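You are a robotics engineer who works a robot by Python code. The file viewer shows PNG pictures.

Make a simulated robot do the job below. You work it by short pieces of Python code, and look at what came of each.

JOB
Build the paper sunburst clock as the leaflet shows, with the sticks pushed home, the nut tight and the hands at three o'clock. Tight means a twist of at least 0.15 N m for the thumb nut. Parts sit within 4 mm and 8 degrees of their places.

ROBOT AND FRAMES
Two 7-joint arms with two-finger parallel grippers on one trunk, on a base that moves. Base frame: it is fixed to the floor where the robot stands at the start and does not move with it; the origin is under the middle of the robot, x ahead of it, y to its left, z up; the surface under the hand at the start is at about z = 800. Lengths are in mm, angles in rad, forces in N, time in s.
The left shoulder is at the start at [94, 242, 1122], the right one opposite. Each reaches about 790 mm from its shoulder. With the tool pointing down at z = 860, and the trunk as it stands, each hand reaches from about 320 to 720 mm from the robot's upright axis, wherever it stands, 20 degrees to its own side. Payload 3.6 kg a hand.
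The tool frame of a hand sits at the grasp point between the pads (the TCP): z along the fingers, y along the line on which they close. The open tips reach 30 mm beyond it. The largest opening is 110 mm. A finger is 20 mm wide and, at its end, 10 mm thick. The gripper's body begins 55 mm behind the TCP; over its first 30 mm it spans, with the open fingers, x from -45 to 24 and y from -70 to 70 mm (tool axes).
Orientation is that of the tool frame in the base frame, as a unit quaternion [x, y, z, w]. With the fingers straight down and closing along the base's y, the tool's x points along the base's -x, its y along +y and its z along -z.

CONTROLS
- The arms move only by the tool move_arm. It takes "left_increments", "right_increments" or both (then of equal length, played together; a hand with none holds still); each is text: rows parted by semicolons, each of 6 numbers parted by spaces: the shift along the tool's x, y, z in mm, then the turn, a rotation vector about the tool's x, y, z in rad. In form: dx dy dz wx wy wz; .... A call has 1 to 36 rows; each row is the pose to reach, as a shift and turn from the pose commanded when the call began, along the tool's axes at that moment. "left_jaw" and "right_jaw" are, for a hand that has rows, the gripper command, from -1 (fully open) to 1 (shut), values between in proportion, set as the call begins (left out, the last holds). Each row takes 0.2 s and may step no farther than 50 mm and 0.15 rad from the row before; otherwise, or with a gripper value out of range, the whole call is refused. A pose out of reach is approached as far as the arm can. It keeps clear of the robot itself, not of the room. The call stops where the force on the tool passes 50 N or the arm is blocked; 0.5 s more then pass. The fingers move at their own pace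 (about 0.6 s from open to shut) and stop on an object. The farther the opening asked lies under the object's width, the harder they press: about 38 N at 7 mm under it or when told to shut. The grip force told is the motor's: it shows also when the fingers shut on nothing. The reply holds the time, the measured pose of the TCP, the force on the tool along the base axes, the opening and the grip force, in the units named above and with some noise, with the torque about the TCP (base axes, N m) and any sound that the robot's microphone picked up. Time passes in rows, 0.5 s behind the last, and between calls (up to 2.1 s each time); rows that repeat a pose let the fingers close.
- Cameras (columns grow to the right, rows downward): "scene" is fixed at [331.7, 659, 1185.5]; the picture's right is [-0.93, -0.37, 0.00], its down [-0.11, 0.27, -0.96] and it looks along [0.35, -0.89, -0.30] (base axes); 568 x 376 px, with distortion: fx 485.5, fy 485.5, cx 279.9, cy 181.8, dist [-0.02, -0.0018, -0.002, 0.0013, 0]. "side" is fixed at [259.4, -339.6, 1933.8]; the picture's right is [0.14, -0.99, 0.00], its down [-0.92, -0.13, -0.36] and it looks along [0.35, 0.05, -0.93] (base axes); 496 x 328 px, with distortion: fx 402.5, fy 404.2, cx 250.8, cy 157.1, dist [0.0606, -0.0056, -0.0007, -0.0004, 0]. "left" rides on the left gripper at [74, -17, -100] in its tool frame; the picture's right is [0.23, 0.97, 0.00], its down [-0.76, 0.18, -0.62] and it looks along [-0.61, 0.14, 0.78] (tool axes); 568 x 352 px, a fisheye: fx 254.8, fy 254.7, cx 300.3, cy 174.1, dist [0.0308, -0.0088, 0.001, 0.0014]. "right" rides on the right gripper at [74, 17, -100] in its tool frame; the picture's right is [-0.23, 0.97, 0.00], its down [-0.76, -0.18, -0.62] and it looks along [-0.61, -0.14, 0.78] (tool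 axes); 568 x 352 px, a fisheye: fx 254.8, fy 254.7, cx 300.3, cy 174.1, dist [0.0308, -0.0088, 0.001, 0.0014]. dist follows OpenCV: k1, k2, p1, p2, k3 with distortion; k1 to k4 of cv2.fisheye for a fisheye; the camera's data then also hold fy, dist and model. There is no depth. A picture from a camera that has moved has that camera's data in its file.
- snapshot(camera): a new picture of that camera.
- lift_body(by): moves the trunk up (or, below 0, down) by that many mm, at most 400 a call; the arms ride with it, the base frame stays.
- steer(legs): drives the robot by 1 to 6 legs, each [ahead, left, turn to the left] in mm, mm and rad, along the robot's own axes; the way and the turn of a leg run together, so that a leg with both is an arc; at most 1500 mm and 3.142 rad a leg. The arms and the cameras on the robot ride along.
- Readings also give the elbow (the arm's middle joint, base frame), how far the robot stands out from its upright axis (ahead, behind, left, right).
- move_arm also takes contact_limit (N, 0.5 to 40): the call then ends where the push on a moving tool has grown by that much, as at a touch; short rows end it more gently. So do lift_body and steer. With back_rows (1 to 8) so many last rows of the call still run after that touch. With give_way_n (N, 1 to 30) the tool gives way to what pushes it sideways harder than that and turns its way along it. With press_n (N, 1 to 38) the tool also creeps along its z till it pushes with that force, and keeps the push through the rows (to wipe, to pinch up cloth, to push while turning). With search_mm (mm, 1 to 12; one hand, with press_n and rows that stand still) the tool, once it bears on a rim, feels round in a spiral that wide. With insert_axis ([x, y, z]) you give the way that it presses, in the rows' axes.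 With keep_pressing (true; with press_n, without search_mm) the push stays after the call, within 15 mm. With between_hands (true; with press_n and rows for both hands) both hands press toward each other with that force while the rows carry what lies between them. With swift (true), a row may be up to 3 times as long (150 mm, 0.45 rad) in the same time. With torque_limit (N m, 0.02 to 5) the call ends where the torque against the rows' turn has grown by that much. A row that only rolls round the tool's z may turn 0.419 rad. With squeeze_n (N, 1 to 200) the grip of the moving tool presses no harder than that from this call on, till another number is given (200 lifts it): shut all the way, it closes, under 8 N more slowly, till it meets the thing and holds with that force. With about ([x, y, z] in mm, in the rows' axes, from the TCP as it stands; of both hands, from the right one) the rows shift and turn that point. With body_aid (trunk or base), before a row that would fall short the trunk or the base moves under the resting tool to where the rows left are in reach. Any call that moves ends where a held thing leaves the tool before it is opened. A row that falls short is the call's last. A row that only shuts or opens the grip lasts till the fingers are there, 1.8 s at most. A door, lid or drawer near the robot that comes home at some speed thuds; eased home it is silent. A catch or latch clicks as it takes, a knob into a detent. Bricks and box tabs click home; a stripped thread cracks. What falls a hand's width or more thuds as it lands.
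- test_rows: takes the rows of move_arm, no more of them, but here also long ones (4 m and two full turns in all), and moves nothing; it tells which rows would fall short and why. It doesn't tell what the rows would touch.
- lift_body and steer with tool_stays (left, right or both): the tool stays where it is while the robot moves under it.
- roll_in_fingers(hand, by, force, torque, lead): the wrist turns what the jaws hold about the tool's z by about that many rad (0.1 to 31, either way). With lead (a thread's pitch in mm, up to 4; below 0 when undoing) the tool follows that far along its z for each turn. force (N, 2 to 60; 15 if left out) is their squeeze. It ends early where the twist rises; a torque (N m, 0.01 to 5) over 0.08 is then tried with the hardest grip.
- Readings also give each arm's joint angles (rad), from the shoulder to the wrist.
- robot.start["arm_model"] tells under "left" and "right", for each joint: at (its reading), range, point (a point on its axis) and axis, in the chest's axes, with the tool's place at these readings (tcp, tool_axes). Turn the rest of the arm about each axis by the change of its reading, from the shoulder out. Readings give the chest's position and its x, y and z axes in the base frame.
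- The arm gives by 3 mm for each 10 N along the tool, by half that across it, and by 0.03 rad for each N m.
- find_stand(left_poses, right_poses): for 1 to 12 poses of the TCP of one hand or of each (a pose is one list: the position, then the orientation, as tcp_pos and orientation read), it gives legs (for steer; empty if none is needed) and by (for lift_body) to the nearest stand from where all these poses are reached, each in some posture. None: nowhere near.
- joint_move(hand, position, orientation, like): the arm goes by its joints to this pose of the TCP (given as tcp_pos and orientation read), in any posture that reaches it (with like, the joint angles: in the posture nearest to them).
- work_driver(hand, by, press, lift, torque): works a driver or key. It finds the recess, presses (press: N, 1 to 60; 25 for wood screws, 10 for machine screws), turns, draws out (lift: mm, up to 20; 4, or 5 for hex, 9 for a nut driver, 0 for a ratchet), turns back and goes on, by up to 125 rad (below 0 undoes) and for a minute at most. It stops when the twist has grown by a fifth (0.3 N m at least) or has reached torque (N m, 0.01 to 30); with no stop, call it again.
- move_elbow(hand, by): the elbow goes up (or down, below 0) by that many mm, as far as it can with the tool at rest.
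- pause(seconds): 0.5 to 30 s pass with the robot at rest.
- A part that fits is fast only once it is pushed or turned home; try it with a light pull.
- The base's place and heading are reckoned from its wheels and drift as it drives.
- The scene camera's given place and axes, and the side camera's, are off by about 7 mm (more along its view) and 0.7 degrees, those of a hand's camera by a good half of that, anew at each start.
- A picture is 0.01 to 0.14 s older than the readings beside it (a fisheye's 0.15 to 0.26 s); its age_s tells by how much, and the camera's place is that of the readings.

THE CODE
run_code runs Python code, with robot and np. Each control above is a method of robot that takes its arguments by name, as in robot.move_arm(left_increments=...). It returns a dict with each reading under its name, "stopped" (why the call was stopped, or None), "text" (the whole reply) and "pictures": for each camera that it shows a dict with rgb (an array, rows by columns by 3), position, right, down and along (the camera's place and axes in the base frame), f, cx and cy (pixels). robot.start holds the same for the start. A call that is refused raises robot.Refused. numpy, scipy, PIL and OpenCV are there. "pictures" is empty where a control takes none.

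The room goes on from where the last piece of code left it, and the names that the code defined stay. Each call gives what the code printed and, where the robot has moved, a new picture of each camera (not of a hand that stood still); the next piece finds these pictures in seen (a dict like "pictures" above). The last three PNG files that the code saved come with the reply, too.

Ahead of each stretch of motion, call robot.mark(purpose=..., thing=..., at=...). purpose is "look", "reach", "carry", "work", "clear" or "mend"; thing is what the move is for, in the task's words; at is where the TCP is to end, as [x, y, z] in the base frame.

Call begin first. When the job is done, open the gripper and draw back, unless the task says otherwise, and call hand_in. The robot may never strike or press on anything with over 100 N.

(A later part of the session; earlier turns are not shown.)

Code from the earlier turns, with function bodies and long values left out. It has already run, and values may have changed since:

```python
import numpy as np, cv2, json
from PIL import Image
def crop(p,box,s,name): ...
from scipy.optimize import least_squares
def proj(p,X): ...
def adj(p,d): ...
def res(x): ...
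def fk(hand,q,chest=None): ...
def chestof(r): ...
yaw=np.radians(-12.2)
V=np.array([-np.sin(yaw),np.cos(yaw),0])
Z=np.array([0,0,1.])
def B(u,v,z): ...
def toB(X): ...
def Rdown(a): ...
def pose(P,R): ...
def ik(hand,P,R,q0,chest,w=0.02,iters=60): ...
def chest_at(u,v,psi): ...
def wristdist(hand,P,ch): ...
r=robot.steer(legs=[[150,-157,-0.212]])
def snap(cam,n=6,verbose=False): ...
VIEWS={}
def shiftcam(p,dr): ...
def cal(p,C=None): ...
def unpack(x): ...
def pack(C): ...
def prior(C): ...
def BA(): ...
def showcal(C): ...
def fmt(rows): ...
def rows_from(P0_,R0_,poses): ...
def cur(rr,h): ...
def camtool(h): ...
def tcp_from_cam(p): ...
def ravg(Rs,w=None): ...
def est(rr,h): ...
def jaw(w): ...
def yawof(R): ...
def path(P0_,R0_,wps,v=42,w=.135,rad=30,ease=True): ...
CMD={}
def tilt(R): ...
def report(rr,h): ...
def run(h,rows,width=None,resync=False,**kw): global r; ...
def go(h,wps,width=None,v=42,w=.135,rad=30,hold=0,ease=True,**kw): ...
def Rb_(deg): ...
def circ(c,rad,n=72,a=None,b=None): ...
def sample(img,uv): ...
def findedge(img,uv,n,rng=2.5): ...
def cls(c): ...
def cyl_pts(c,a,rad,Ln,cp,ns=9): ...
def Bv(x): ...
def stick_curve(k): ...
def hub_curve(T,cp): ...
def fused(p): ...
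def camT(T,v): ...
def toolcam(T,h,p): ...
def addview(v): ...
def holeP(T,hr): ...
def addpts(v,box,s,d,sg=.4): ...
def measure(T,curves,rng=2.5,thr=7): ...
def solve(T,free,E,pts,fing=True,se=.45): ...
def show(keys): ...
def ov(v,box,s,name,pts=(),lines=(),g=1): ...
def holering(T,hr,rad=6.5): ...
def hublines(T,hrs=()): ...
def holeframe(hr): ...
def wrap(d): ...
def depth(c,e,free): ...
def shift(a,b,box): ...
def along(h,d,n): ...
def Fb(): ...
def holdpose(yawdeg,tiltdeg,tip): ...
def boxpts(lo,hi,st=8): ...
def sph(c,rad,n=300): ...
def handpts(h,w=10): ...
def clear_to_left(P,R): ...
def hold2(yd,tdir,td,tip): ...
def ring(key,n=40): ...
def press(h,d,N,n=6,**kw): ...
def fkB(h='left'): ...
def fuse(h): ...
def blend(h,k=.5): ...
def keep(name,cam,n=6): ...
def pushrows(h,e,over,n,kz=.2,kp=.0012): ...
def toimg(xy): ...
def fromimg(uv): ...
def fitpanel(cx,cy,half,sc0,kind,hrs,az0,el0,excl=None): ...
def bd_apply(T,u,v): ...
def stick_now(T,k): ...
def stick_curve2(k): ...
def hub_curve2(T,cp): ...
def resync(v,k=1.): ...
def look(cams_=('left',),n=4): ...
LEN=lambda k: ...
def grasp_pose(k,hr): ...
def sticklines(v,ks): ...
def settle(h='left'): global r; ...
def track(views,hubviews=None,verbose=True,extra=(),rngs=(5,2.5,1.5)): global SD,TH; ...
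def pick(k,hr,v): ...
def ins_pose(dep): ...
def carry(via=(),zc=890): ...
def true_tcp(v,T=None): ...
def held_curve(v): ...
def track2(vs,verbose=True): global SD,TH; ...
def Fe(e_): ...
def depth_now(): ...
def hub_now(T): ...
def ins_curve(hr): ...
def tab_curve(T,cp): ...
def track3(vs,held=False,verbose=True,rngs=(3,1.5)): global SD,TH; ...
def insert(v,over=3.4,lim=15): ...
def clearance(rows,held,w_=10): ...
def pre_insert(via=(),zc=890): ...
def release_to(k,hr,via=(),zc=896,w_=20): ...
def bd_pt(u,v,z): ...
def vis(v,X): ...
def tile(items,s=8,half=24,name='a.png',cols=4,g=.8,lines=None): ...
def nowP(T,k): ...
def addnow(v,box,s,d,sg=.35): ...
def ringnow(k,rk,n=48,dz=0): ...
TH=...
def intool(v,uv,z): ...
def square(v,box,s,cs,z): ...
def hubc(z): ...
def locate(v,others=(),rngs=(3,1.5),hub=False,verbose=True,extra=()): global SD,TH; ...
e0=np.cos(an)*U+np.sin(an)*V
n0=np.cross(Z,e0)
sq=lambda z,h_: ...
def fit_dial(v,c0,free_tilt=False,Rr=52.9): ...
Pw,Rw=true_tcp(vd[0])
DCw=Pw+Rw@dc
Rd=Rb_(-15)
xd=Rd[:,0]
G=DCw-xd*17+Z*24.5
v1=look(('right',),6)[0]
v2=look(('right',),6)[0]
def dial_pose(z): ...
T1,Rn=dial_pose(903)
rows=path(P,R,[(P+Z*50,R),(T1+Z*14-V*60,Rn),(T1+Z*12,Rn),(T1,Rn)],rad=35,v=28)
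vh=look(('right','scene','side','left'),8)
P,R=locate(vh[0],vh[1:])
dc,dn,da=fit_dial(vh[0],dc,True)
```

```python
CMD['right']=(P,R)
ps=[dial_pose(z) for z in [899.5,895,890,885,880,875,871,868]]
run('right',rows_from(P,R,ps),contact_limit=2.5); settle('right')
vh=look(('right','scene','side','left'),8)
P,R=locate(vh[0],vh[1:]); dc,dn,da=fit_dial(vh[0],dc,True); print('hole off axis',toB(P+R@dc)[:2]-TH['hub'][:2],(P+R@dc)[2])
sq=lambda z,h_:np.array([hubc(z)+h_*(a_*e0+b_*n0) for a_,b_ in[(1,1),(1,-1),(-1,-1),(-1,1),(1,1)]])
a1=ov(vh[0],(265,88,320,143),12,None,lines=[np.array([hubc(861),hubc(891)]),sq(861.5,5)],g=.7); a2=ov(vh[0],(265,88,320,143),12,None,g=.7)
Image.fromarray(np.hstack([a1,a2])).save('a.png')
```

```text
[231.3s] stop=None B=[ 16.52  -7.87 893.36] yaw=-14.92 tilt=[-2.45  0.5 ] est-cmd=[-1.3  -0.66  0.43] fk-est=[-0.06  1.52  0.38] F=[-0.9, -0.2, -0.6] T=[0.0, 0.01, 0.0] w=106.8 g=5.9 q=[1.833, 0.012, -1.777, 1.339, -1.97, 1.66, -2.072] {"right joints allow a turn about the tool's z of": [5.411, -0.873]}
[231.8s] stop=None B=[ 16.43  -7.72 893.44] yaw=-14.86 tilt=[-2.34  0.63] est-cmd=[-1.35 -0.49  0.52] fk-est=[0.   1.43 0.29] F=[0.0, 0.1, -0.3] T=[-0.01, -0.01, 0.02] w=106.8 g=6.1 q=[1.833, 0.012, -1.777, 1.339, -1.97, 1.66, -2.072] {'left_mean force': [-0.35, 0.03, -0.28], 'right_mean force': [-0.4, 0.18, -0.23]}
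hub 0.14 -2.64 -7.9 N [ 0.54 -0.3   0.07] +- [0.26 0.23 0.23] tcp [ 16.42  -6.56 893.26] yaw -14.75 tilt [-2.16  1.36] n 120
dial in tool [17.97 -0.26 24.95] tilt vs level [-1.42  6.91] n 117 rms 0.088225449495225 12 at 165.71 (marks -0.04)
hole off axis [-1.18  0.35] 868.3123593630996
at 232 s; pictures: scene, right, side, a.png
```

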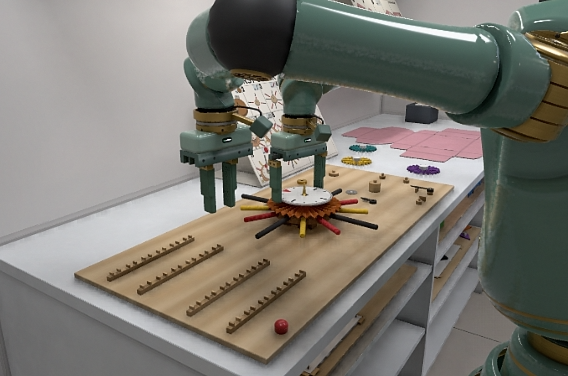

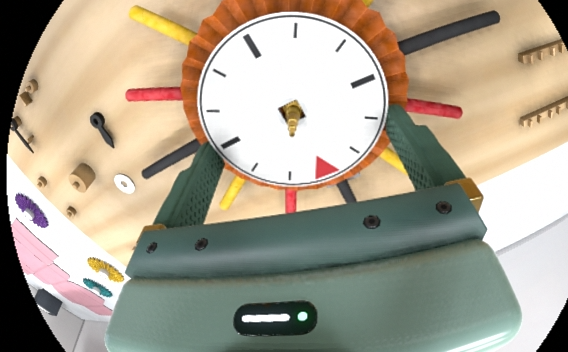

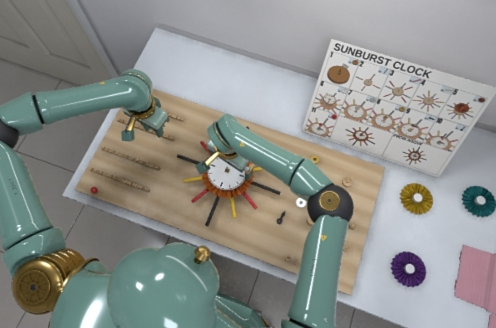

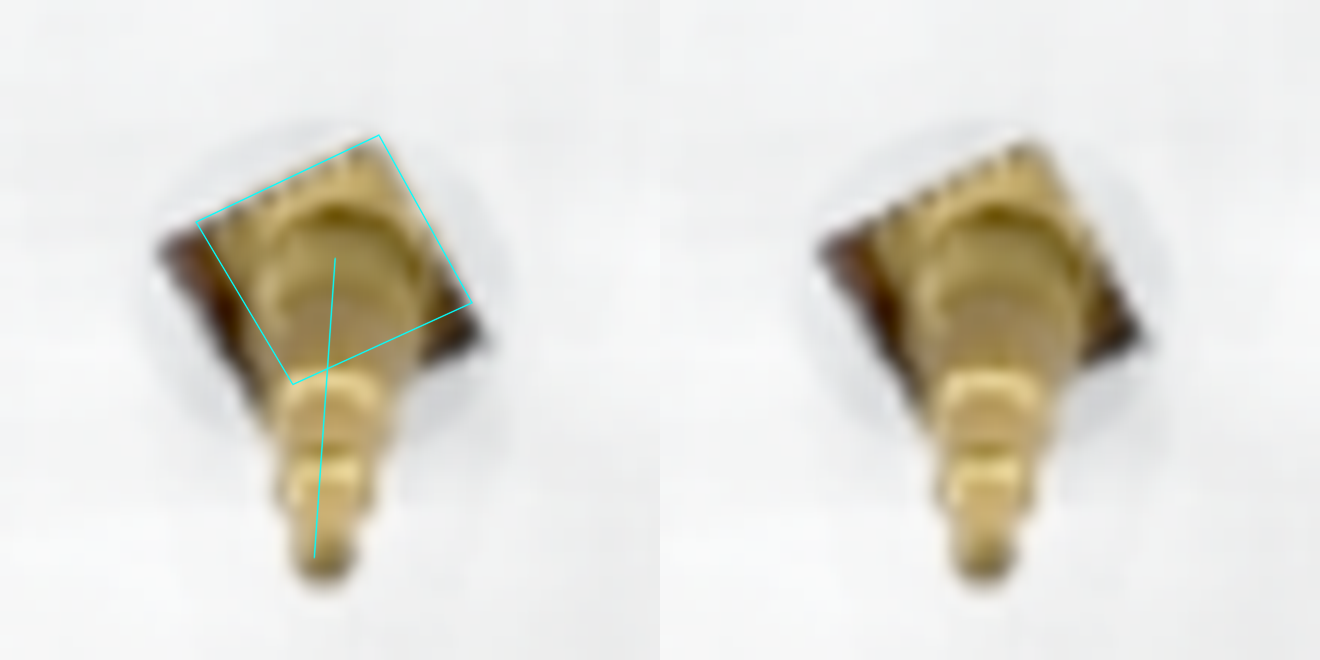

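```python
CMD['right']=(P,R)
ps=[dial_pose(z) for z in [867,865.5,864,862.8,861.6,860.6]]; ps=[(p_+V*.3,R_) for p_,R_ in ps]
run('right',rows_from(P,R,ps),contact_limit=2); settle('right')
vh=look(('right','scene','side','left'),8)
P,R=locate(vh[0],vh[1:]); dc,dn,da=fit_dial(vh[0],dc,True); print('hole off axis',toB(P+R@dc)[:2]-TH['hub'][:2],(P+R@dc)[2])
a1=ov(vh[0],(265,88,320,143),12,None,lines=[np.array([hubc(861),hubc(891)]),sq(861.5,5)],g=1); a2=ov(vh[0],(265,88,320,143),12,None,g=1)
Image.fromarray(np.hstack([a1,a2])).save('a.png')
```

```text
[233.4s] stop=stopped in row 5 (right hand): the force on the tool changed by as much as was asked; the commanded pose now lies on the row's line, as far along as the tool got B=[ 18.02  -6.86 888.15] yaw=-14.84 tilt=[6.03 4.42] est-cmd=[0. 0. 0.] fk-est=[-0.42 -0.24  1.24] F=[1.3, 0.3, 0.2] T=[-0.02, -0.02, 0.0] w=106.8 g=6.3 q=[1.822, 0.016, -1.777, 1.333, -1.969, 1.649, -2.073] {"right joints allow a turn about the tool's z of": [5.411, -0.873], 'stopped in row 5 (right hand)': "the force on the tool changed by as much as was asked; the commanded pose now lies on the row's line, as far along as the tool got"}
[233.9s] stop=None B=[ 18.03  -6.86 888.25] yaw=-14.84 tilt=[6.07 4.41] est-cmd=[0.  0.  0.1] fk-est=[-0.32 -0.26  1.13] F=[1.2, -0.4, -0.6] T=[0.01, 0.0, 0.03] w=106.8 g=5.7 q=[1.822, 0.016, -1.777, 1.333, -1.969, 1.649, -2.073] {'left_mean force': [0.08, -0.02, 0.21], 'right_mean force': [0.53, -0.04, -0.72]}
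hub 0.07 -2.59 -8.2 N [-0.31 -0.37 -0.58] +- [0.26 0.22 0.22] tcp [ 17.23  -6.81 888.83] yaw -14.78 tilt [5.9  4.93] n 117
dial in tool [17.99 -0.26 24.98] tilt vs level [-2.69  1.22] n 114 rms 0.08128382769982982 12 at 165.70 (marks -0.17)
hole off axis [-0.44  0.23] 863.9796001592152
at 234 s; pictures: scene, right, side, a.png
```

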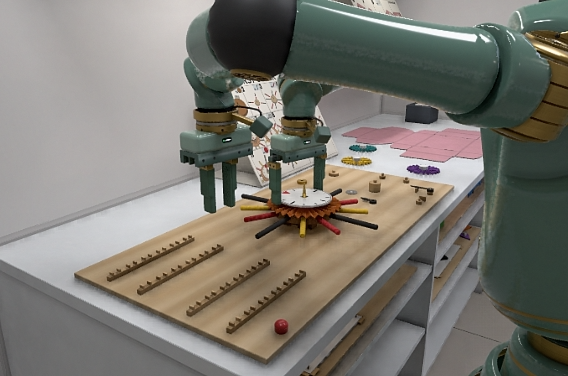

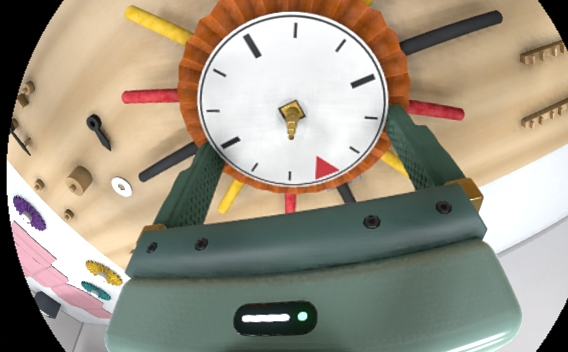

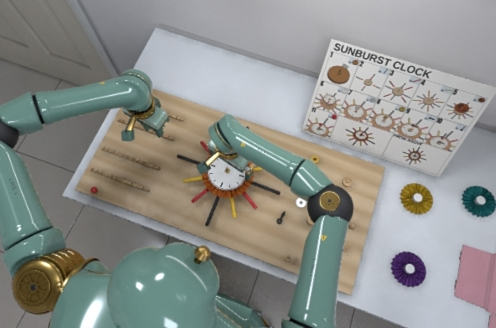

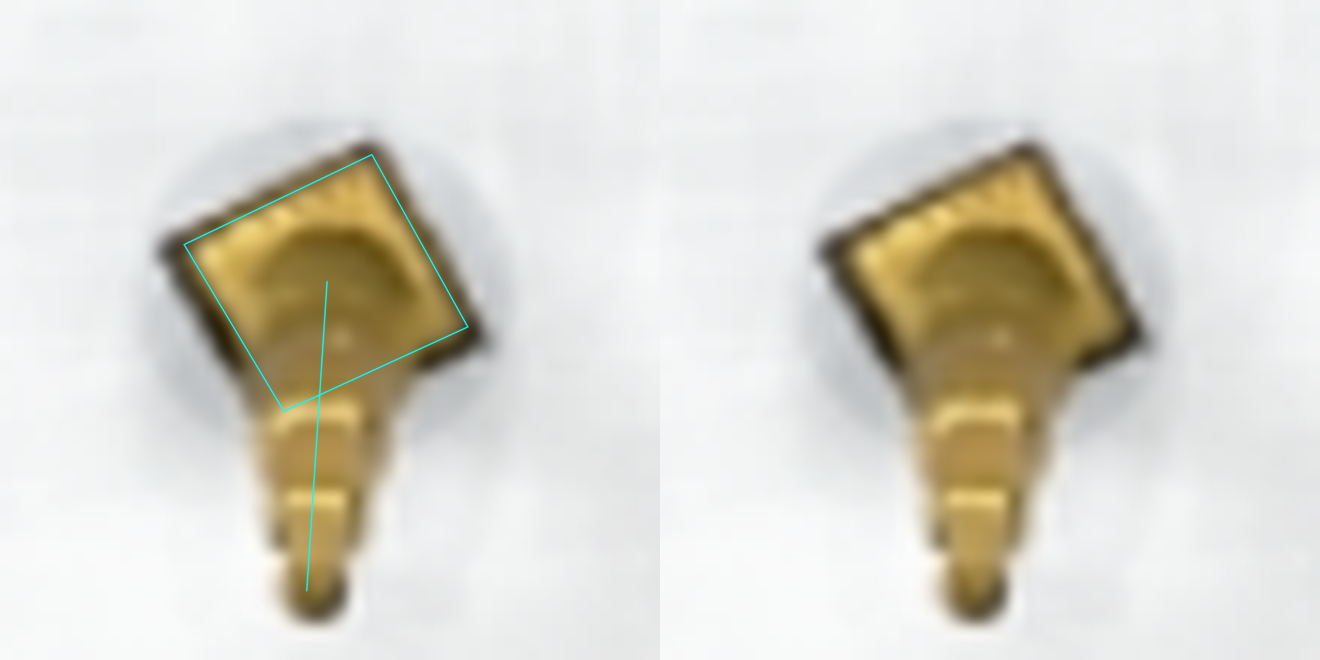

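```python
CMD['right']=(P,R)
robot.mark(purpose='clear',thing='dial',at=list(P-R[:,0]*18+Z*45))
xd=R[:,0]
rows=rows_from(P,R,[(P,R),(P-xd*2,R),(P-xd*8+Z*.5,R),(P-xd*15+Z*6,R),(P-xd*19+Z*24,R),(P-xd*20+Z*44,R)])
run('right',rows,width=110,squeeze_n=15)
blend('right',.7)
WC=nowP(TH,'washer'); Rw_=Rb_(-15)
robot.mark(purpose='reach',thing='washer',at=list(WC+Z*28))
rows=path(*CMD['right'],[(WC+Z*115+V*15,Rw_),(WC+Z*50,Rw_)],rad=40)
run('right',rows,width=38); settle('right')
vw=look(('right','scene','side','left'),8)
crop(VIEWS[vw[0]],(230,60,370,170),8,'a.png')
crop(VIEWS[vw[3]],(0,10,200,210),5,'b.png')
crop(VIEWS[vw[1]],(255,165,395,235),9,'c.png')
```

```text
[235.6s] stop=None B=[ 37.18 -12.02 933.74] yaw=-14.91 tilt=[ 9.65 -2.42] est-cmd=[ 0.57 -0.23  1.05] fk-est=[-0.1   0.68  0.71] F=[0.0, -0.1, -0.3] T=[0.0, 0.01, 0.01] w=110.3 g=0.0 q=[1.908, 0.014, -1.758, 1.267, -1.911, 1.712, -2.176] {"right joints allow a turn about the tool's z of": [5.585, -0.698]}
[237.6s] stop=None B=[   0.5  -227.87  861.2 ] yaw=-14.82 tilt=[-1.41 -4.04] est-cmd=[ 0.82 -1.96 -1.15] fk-est=[0.22 0.8  1.05] F=[0.3, 0.4, 0.0] T=[0.04, 0.02, -0.02] w=69.9 g=0.1 q=[1.834, 0.675, -1.874, 1.845, -2.056, 1.545, -2.171] {"right joints allow a turn about the tool's z of": [5.585, -0.873]}
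[238.9s] stop=None B=[   0.95 -227.66  860.38] yaw=-14.83 tilt=[-2.69 -0.48] est-cmd=[ 1.3  -1.84 -1.97] fk-est=[ 0.49 -0.58  2.  ] F=[0.6, -0.3, -0.5] T=[0.01, 0.03, 0.02] w=45.9 g=0.2 q=[1.836, 0.674, -1.876, 1.841, -2.056, 1.548, -2.173] {'left_mean force': [0.06, -0.51, -0.32], 'right_mean force': [-0.17, 0.29, 0.1]}
at 239 s; pictures: scene, right, side, a.png, b.png, c.png
```

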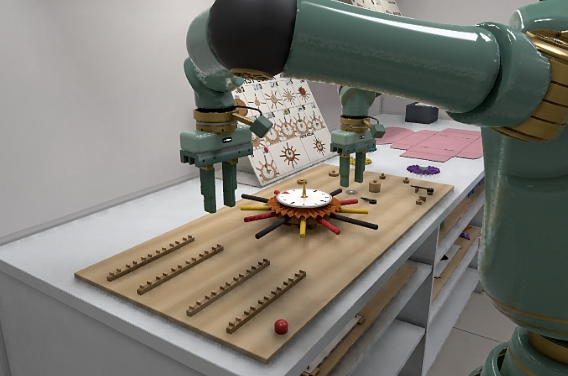

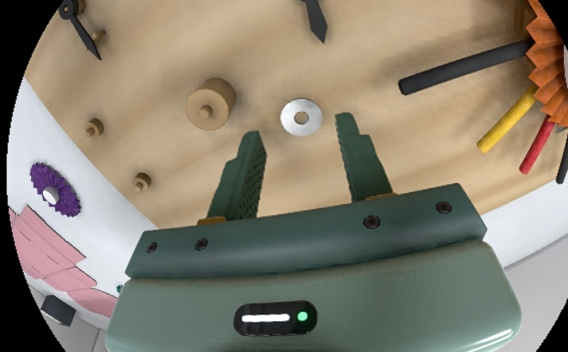

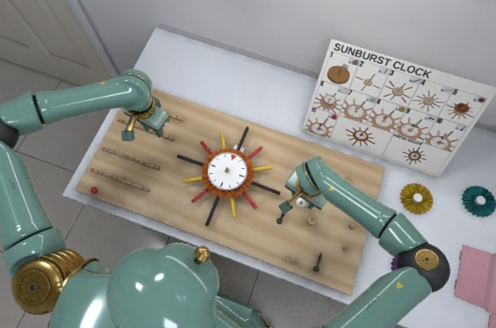

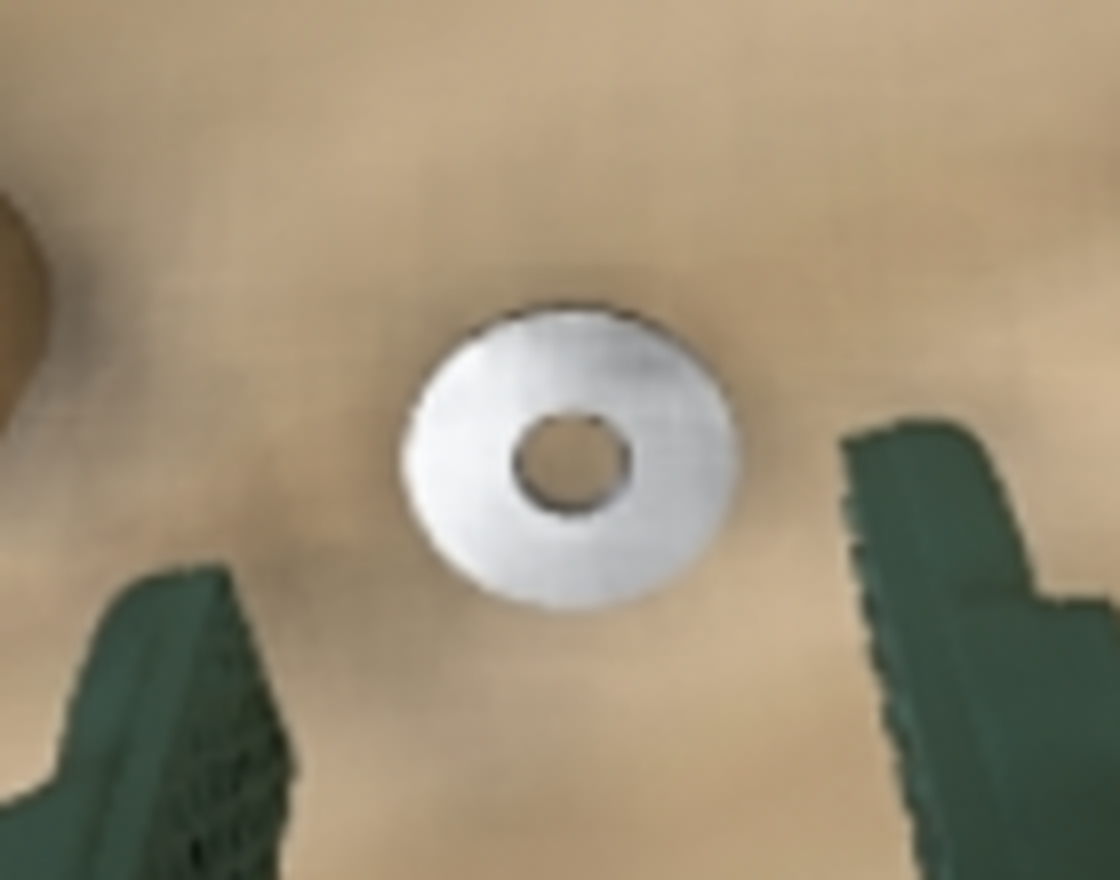

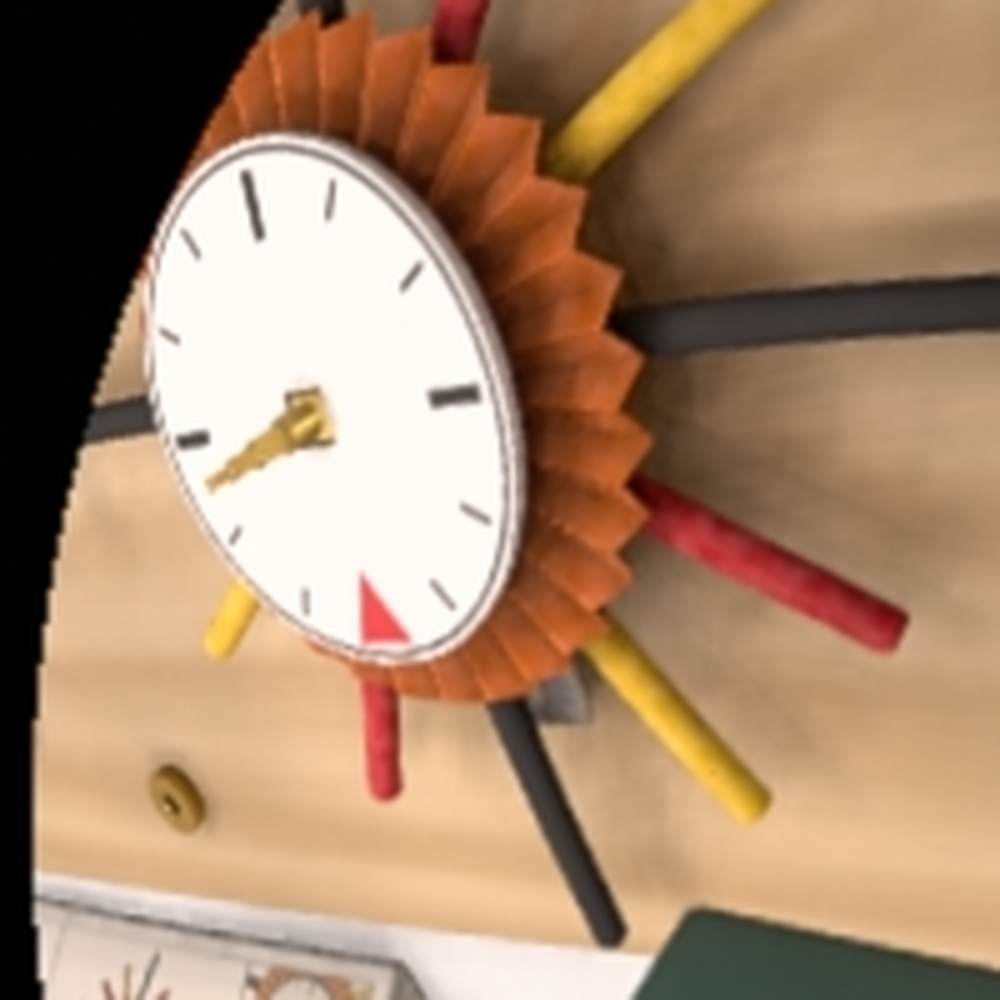

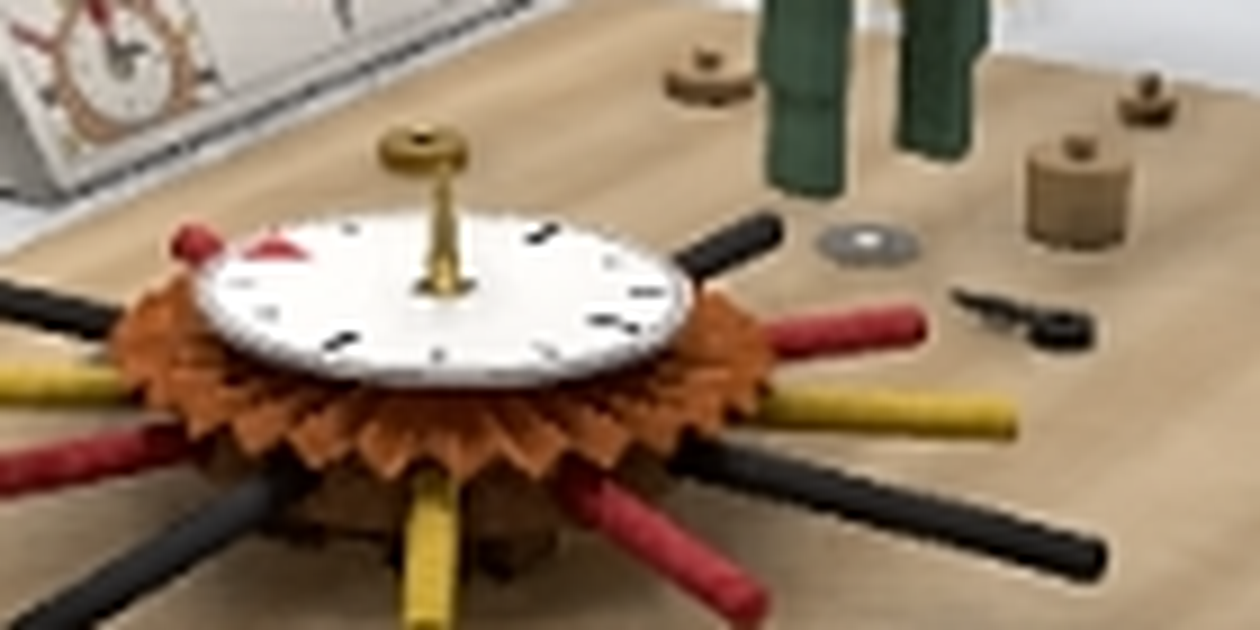

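```python
def fit_ring(v,c0,radii,sz=.6,sR=.3,rngs=(6,2.5,1.5),thr=6,level=True,skip=None,verbose=True,img=None):
    p=VIEWS[v]; tc=toolcam(TH,p['cam'],p); Pw,Rw=true_tcp(v); n=Rw.T@Z if level else np.array([0,0,-1.])
    a_=np.cross([0,1,0],n); a_/=np.linalg.norm(a_); b_=np.cross(n,a_)
    t=np.linspace(0,2*np.pi,48,endpoint=False)[:,None]; o=np.cos(t)*a_+np.sin(t)*b_
    x=np.r_[c0,radii].astype(float); x0=x.copy(); im=p['rgb'] if img is None else img
    for it,rng in enumerate(rngs):
        Es=[]
        for j in range(len(radii) if it else 1):
            uv=proj(tc,x[:3]+x[3+j]*o); tg=np.roll(uv,-1,0)-np.roll(uv,1,0); m=np.c_[-tg[:,1],tg[:,0]]; nn=m*np.sign((m*(uv-uv.mean(0))).sum(1))[:,None]; nn/=np.linalg.norm(nn,axis=1)[:,None]
            e_,g,ci,co=findedge(im,uv,nn,rng); ok=(g>thr)&(cls(co)!='g')&(cls(ci)!='g')
            if skip is not None: ok&=~skip(o,j)
            Es.append((j,ok,e_,nn))
        f=lambda x:np.concatenate([((proj(tc,x[:3]+x[3+j]*o)-e_)*nn).sum(1)[ok]/(.3*max(1,rng/2)) for j,ok,e_,nn in Es]+[[(x[2]-x0[2])/sz],(x[3:]-x0[3:])/sR])
        s=least_squares(f,x,loss='soft_l1'); x=s.x
    if verbose: print('ring in tool',x[:3],'radii',x[3:],'n',[int(E_[1].sum()) for E_ in Es],'med',np.median(np.abs(s.fun)).round(2))
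    return x
def ovt(v,box,s,name,rings=(),lines=(),g=1):
    Pw,Rw=true_tcp(v); return ov(v,box,s,name,lines=[circ(Pw+Rw@np.array(c_),R_) for c_,R_ in rings]+list(lines),g=g)
Pw,Rw=true_tcp(vw[0]); x=fit_ring(vw[0],Rw.T@(WC-Pw),[14,4.6]); WCw=Pw+Rw@x[:3]; print(toB(WCw))
ovt(vw[0],(265,85,340,150),10,'a.png',[(x[:3],x[3]),(x[:3],x[4])])
CMD['right']=(Pw,Rw); G=WCw.copy(); G[2]=840.5
ps=[(G+Z*d,Rw_) for d in (15,10,6,3.5,2,1,0,-1,-2,-3)]
run('right',rows_from(Pw,Rw,ps),contact_limit=2); settle('right')
v1=look(('right',),6)[0]; x=fit_ring(v1,[0,0,28.5],x[3:],sz=1.,sR=.05)
ovt(v1,(250,95,350,185),9,'b.png',[(x[:3],x[3]),(x[:3],x[4])])
```

```text
ring in tool [ 2.26  1.67 48.71] radii [13.82  5.  ] n [48, 48] med 0.39
[  -0.55 -225.73  812.33]
[241.2s] stop=stopped in row 8 (right hand): the force on the tool changed by as much as was asked; the commanded pose now lies on the row's line, as far along as the tool got B=[  -2.02 -224.74  841.31] yaw=-15.08 tilt=[-1.49 -2.98] est-cmd=[0. 0. 0.] fk-est=[0.19 0.07 0.41] F=[0.5, 0.4, 0.5] T=[-0.02, 0.03, 0.02] w=38.0 g=0.0 q=[1.792, 0.661, -1.887, 1.834, -2.084, 1.511, -2.136] {"right joints allow a turn about the tool's z of": [5.585, -0.873], 'stopped in row 8 (right hand)': "the force on the tool changed by as much as was asked; the commanded pose now lies on the row's line, as far along as the tool got"}
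[241.7s] stop=None B=[  -2.02 -224.74  841.31] yaw=-15.08 tilt=[-1.49 -3.  ] est-cmd=[0. 0. 0.] fk-est=[0.19 0.03 0.31] F=[0.3, 0.9, 1.6] T=[-0.05, 0.0, -0.03] w=38.0 g=0.1 q=[1.792, 0.661, -1.887, 1.834, -2.084, 1.511, -2.136] {'left_mean force': [0.26, -0.36, 0.08], 'right_mean force': [0.19, 0.21, 1.28]}
ring in tool [-0.73 -0.64 28.46] radii [13.81  5.04] n [48, 48] med 0.41
at 242 s; pictures: scene, right, side, a.png, b.png
```

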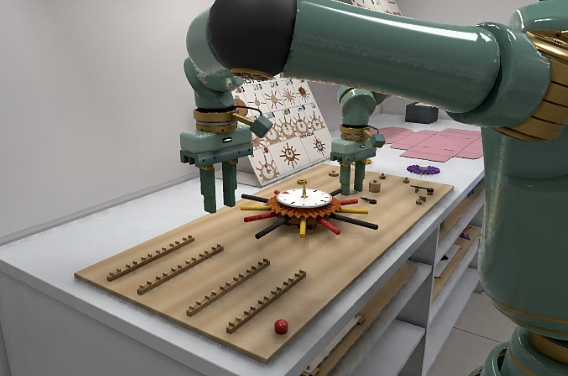

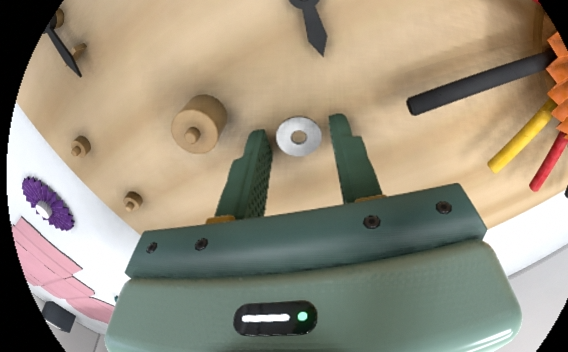

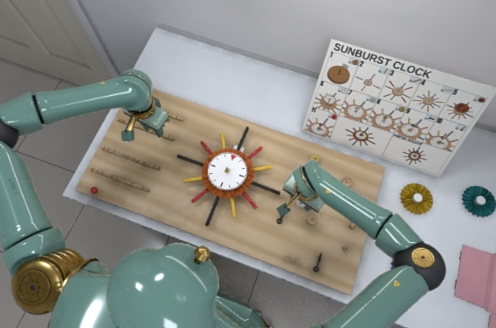

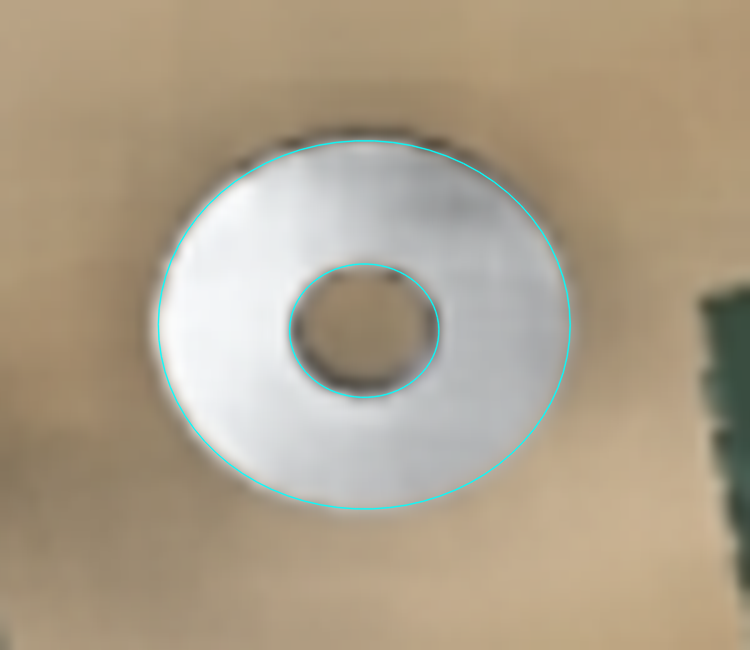

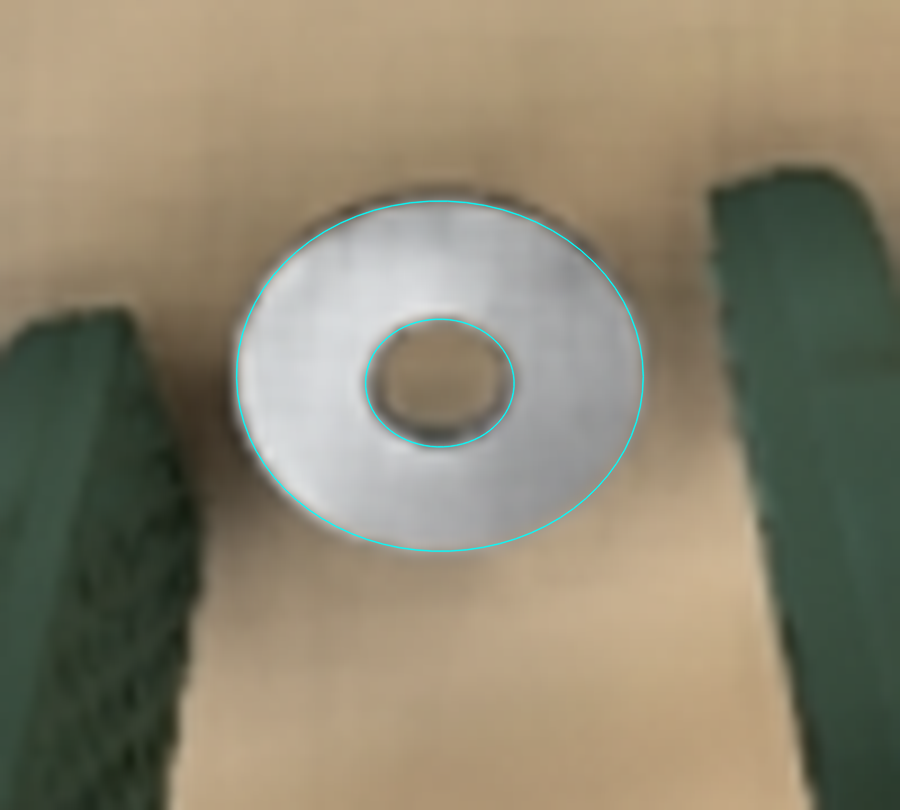

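```python
CMD['right']=true_tcp(v1)
run('right',[np.zeros(6)],width=0,squeeze_n=14)
print(r['right_grip_width'])
if r['right_grasp_force']<5: settle('right')
if 24<r['right_grip_width']<29:
    robot.mark(purpose='carry',thing='washer',at=list(hubc(863.5+30)))
    P,R=CMD['right']; go('right',[(P+Z*14,R)],v=10); settle('right')
v2=look(('right',),6)[0]; xw=fit_ring(v2,x[:3],x[3:],sz=.5,sR=.05)
ovt(v2,(250,95,350,185),9,'b.png',[(xw[:3],xw[3]),(xw[:3],xw[4])])
```

```text
[243.7s] stop=None B=[  -1.94 -225.05  841.52] yaw=-15.15 tilt=[ 1.18 -2.02] est-cmd=[-0.06 -0.33  0.11] fk-est=[ 1.04 -0.43  0.2 ] F=[0.1, 0.4, 0.7] T=[0.01, 0.02, 0.0] w=27.0 g=11.2 q=[1.791, 0.663, -1.885, 1.831, -2.082, 1.51, -2.14] {'left_mean force': [-0.15, -0.17, -0.08], 'right_mean force': [0.12, -0.04, 0.37], "right joints allow a turn about the tool's z of": [5.585, -0.873]}
27.0
[244.5s] stop=None B=[  -1.7  -224.73  855.7 ] yaw=-15.06 tilt=[ 0.98 -2.26] est-cmd=[ 0.25 -0.07  0.28] fk-est=[-0.05 -0.1  -0.2 ] F=[0.6, -0.8, -0.5] T=[0.0, -0.02, 0.01] w=27.0 g=10.9 q=[1.82, 0.67, -1.878, 1.848, -2.066, 1.532, -2.149] {"right joints allow a turn about the tool's z of": [5.585, -0.873]}
[245.0s] stop=None B=[  -1.76 -224.93  855.49] yaw=-15.08 tilt=[-0.09 -1.71] est-cmd=[ 0.15 -0.25  0.07] fk-est=[-0.02 -0.36 -0.05] F=[0.1, 0.4, -0.1] T=[-0.02, 0.02, 0.04] w=27.0 g=11.7 q=[1.82, 0.67, -1.878, 1.847, -2.066, 1.534, -2.149] {'left_mean force': [0.13, -0.28, -0.11], 'right_mean force': [0.06, 0.15, 0.15]}
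ring in tool [-0.79 -0.21 28.5 ] radii [13.83  4.88] n [34, 48] med 0.33
at 245 s; pictures: scene, right, side, b.png
```

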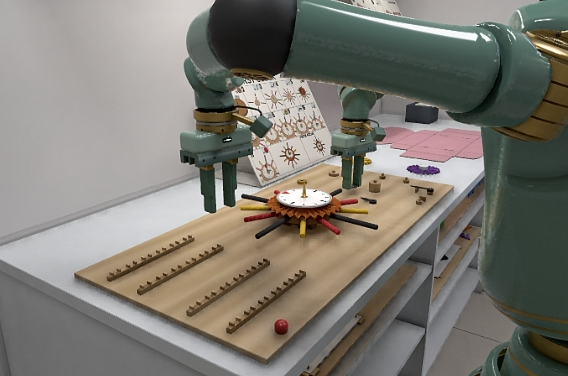

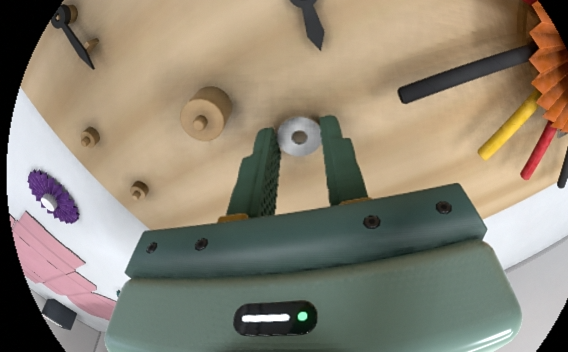

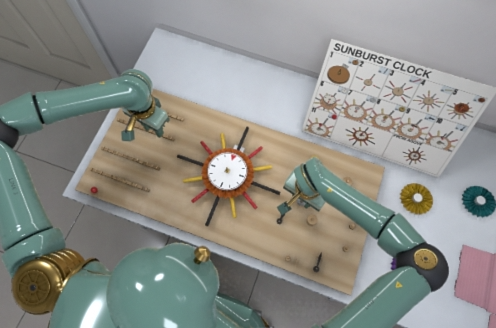

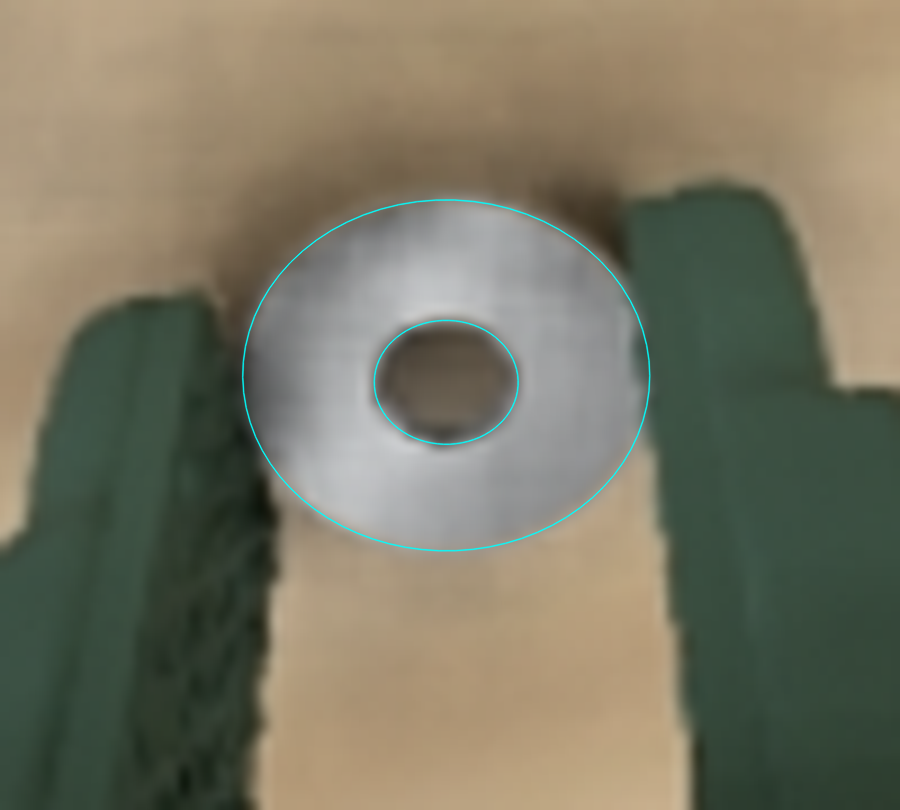

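```python
resync(v2,.7)
def over(z,c_in,yw=-15): R=Rb_(yw); return hubc(z)-R@c_in,R
P,R=CMD['right']; T1,Rn=over(899,xw[:3])
rows=path(P,R,[(P+Z*62,R),(T1+Z*12-V*55,Rn),(T1+Z*10,Rn),(T1,Rn)],rad=35,v=34)
run('right',rows); settle('right')
vh=look(('right','scene','side','left'),8)
P,R=locate(vh[0],vh[1:]); print('hole off axis',toB(P+R@xw[:3])[:2]-TH['hub'][:2],(P+R@xw[:3])[2])
ovt(vh[0],(255,70,345,170),9,'a.png',[(xw[:3],xw[3]),(xw[:3],xw[4])],lines=[np.array([hubc(861),hubc(891)])])
marks=[circ(hubc(z),.3,6) for z in range(865,896,5)]
b1=ov(vw[3],(30,80,80,120),16,None,lines=marks); b2=ov(vw[1],(283,175,328,215),16,None,lines=marks)
Image.fromarray(np.hstack([b1,b2])).save('b.png')
```

```text
[247.4s] stop=None B=[ -1.95  -1.8  929.5 ] yaw=-15.17 tilt=[-1.6  -3.37] est-cmd=[-1.2   0.65  2.  ] fk-est=[0.96 0.06 0.89] F=[-0.5, 0.3, 0.4] T=[-0.03, 0.0, -0.02] w=27.0 g=11.4 q=[1.911, 0.021, -1.752, 1.419, -1.93, 1.698, -2.019] {"right joints allow a turn about the tool's z of": [5.411, -0.873]}
[247.9s] stop=None B=[ -2.02  -2.05 929.67] yaw=-15.17 tilt=[-0.04 -4.34] est-cmd=[-1.32  0.41  2.17] fk-est=[1.45 0.21 1.05] F=[0.5, -0.2, 0.8] T=[0.0, -0.02, 0.04] w=27.0 g=11.4 q=[1.911, 0.023, -1.751, 1.421, -1.932, 1.696, -2.018] {'left_mean force': [0.1, -0.01, 0.02], 'right_mean force': [-0.17, 0.26, 0.19]}
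hub 0.13 -2.76 -8.8 N [ 0.69  0.01 -0.59] +- [0.28 0.27 0.25] tcp [ -1.58  -1.05 930.45] yaw -15.11 tilt [ 0.09 -4.06] n 128
hole off axis [-0.89  1.32] 901.9518471789642
at 248 s; pictures: scene, right, side, a.png, b.png
```

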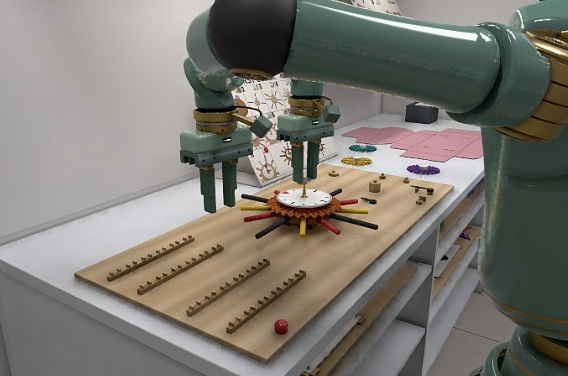

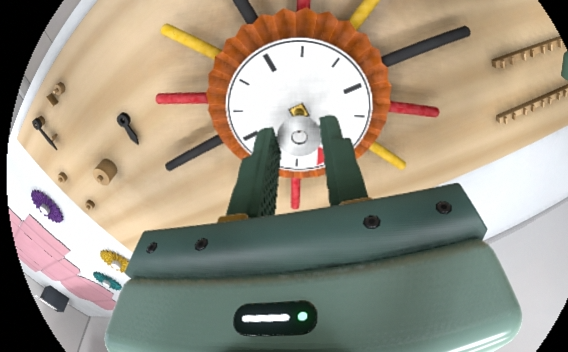

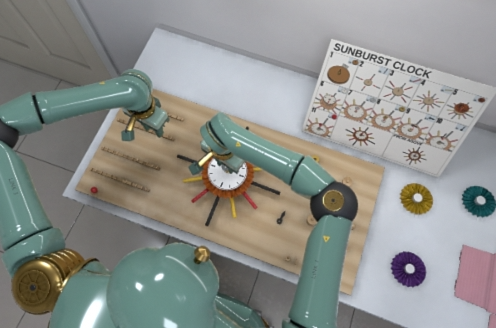

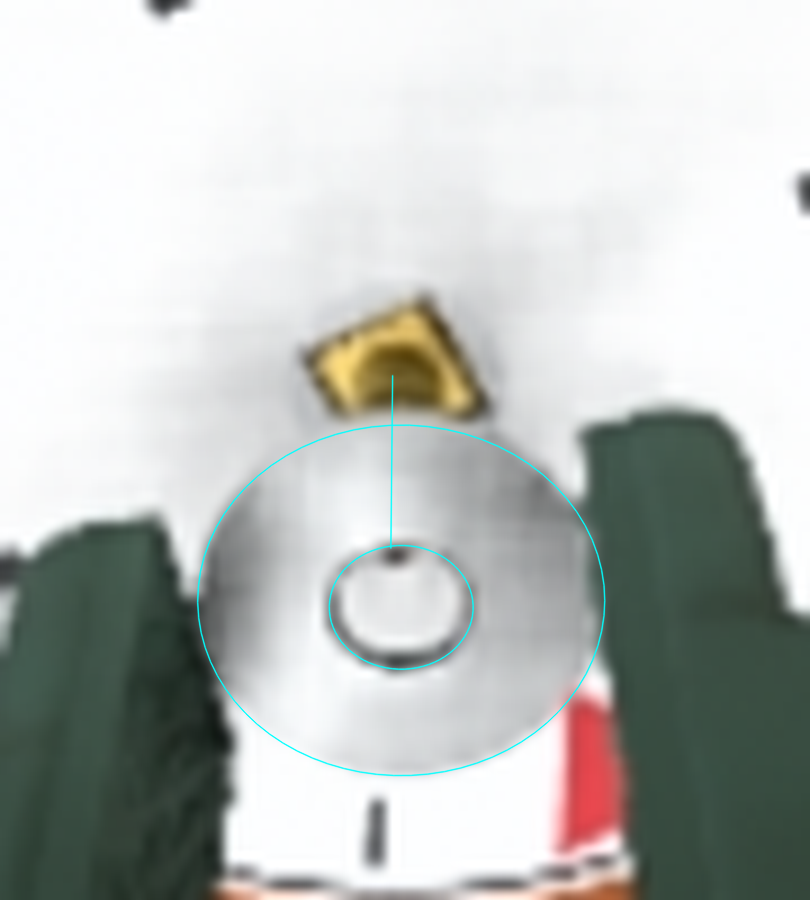

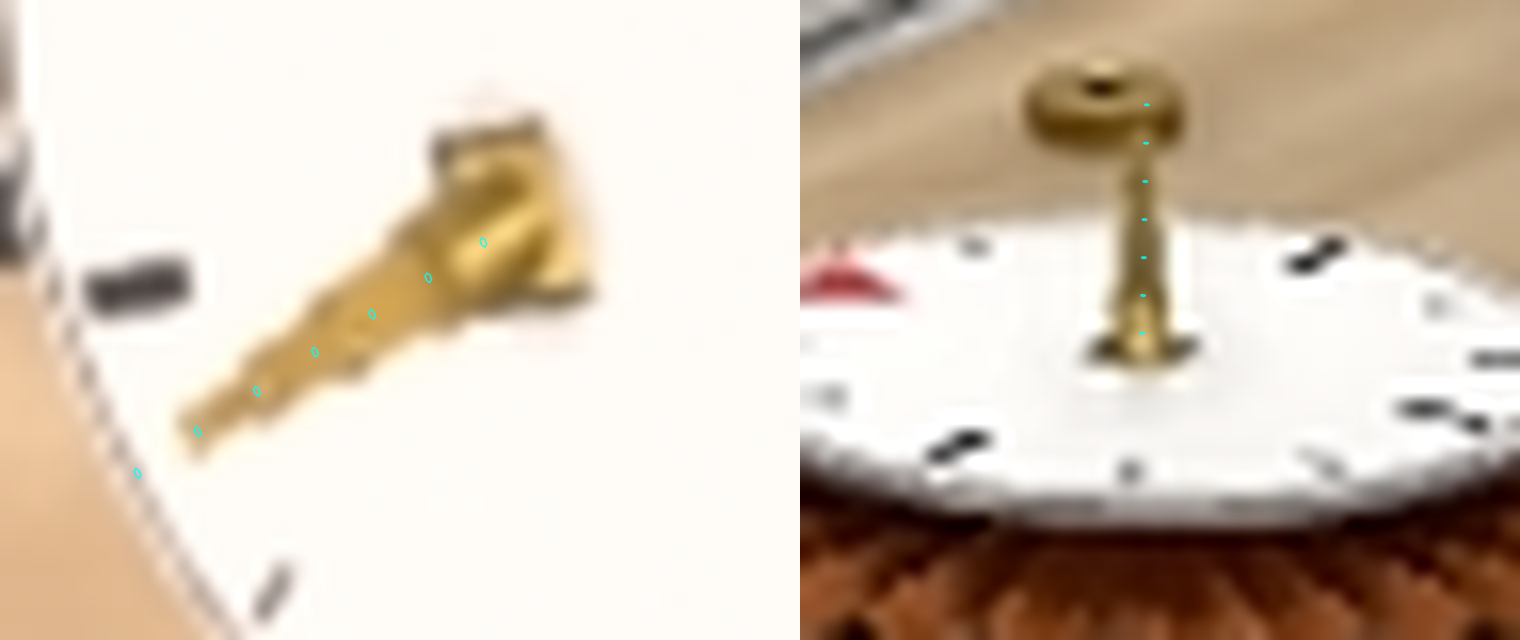

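```python
SPO=V*.35
def hubc(z): return B(TH['hub'][0],TH['hub'][1],z)+SPO
CMD['right']=(P,R)
ps=[over(z,xw[:3]) for z in [899,895,891,887,883,879.5,876.5,874.5]]
run('right',rows_from(P,R,ps),contact_limit=2); settle('right')
vh=look(('right','scene','side','left'),8)
P,R=locate(vh[0],vh[1:]); xw2=fit_ring(vh[0],xw[:3],xw[3:4],sz=.3,sR=.05,rngs=(1.5,)); print('hole off axis',toB(P+R@xw[:3])[:2]-toB(hubc(0))[:2],(P+R@xw[:3])[2])
def spindle(): return [np.array([hubc(861),hubc(891)]),circ(hubc(870.5),4),circ(hubc(878.3),3.15),circ(hubc(885),2.2),circ(hubc(891),1.3)]
a1=ovt(vh[0],(272,112,328,172),11,None,[(xw[:3],xw[3]),(xw[:3],xw[4])],lines=spindle()); a2=ovt(vh[0],(272,112,328,172),11,None)
Image.fromarray(np.hstack([a1,a2])).save('a.png')
```

```text
[250.1s] stop=stopped in row 8 (right hand): the force on the tool changed by as much as was asked; the commanded pose now lies on the row's line, as far along as the tool got B=[ -0.7   -2.62 904.1 ] yaw=-14.70 tilt=[-2.79  4.39] est-cmd=[0. 0. 0.] fk-est=[ 0.78 -0.89 -0.22] F=[-0.3, 0.9, -0.3] T=[0.06, -0.03, -0.02] w=27.0 g=11.1 q=[1.864, 0.017, -1.78, 1.405, -1.946, 1.658, -2.019] {"right joints allow a turn about the tool's z of": [5.411, -1.047], 'stopped in row 8 (right hand)': "the force on the tool changed by as much as was asked; the commanded pose now lies on the row's line, as far along as the tool got"}
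[250.6s] stop=None B=[ -0.62  -2.6  904.09] yaw=-14.71 tilt=[-2.78  4.53] est-cmd=[ 0.08 -0.   -0.01] fk-est=[ 0.53 -1.08 -0.21] F=[0.2, 0.2, -0.5] T=[0.01, 0.0, 0.03] w=27.0 g=11.4 q=[1.864, 0.017, -1.78, 1.405, -1.946, 1.66, -2.019] {'left_mean force': [0.1, 0.08, 0.08], 'right_mean force': [0.28, 0.09, 0.26]}
hub 0.15 -2.84 -9.0 N [-0.04  0.1   0.23] +- [0.25 0.24 0.24] tcp [ -0.22  -2.98 903.87] yaw -14.59 tilt [-3.5   6.14] n 121
ring in tool [-0.43 -0.26 28.36] radii [13.87] n [30] med 0.96
hole off axis [ 0.19 -1.03] 875.3627268751045
at 251 s; pictures: scene, right, side, a.png
```

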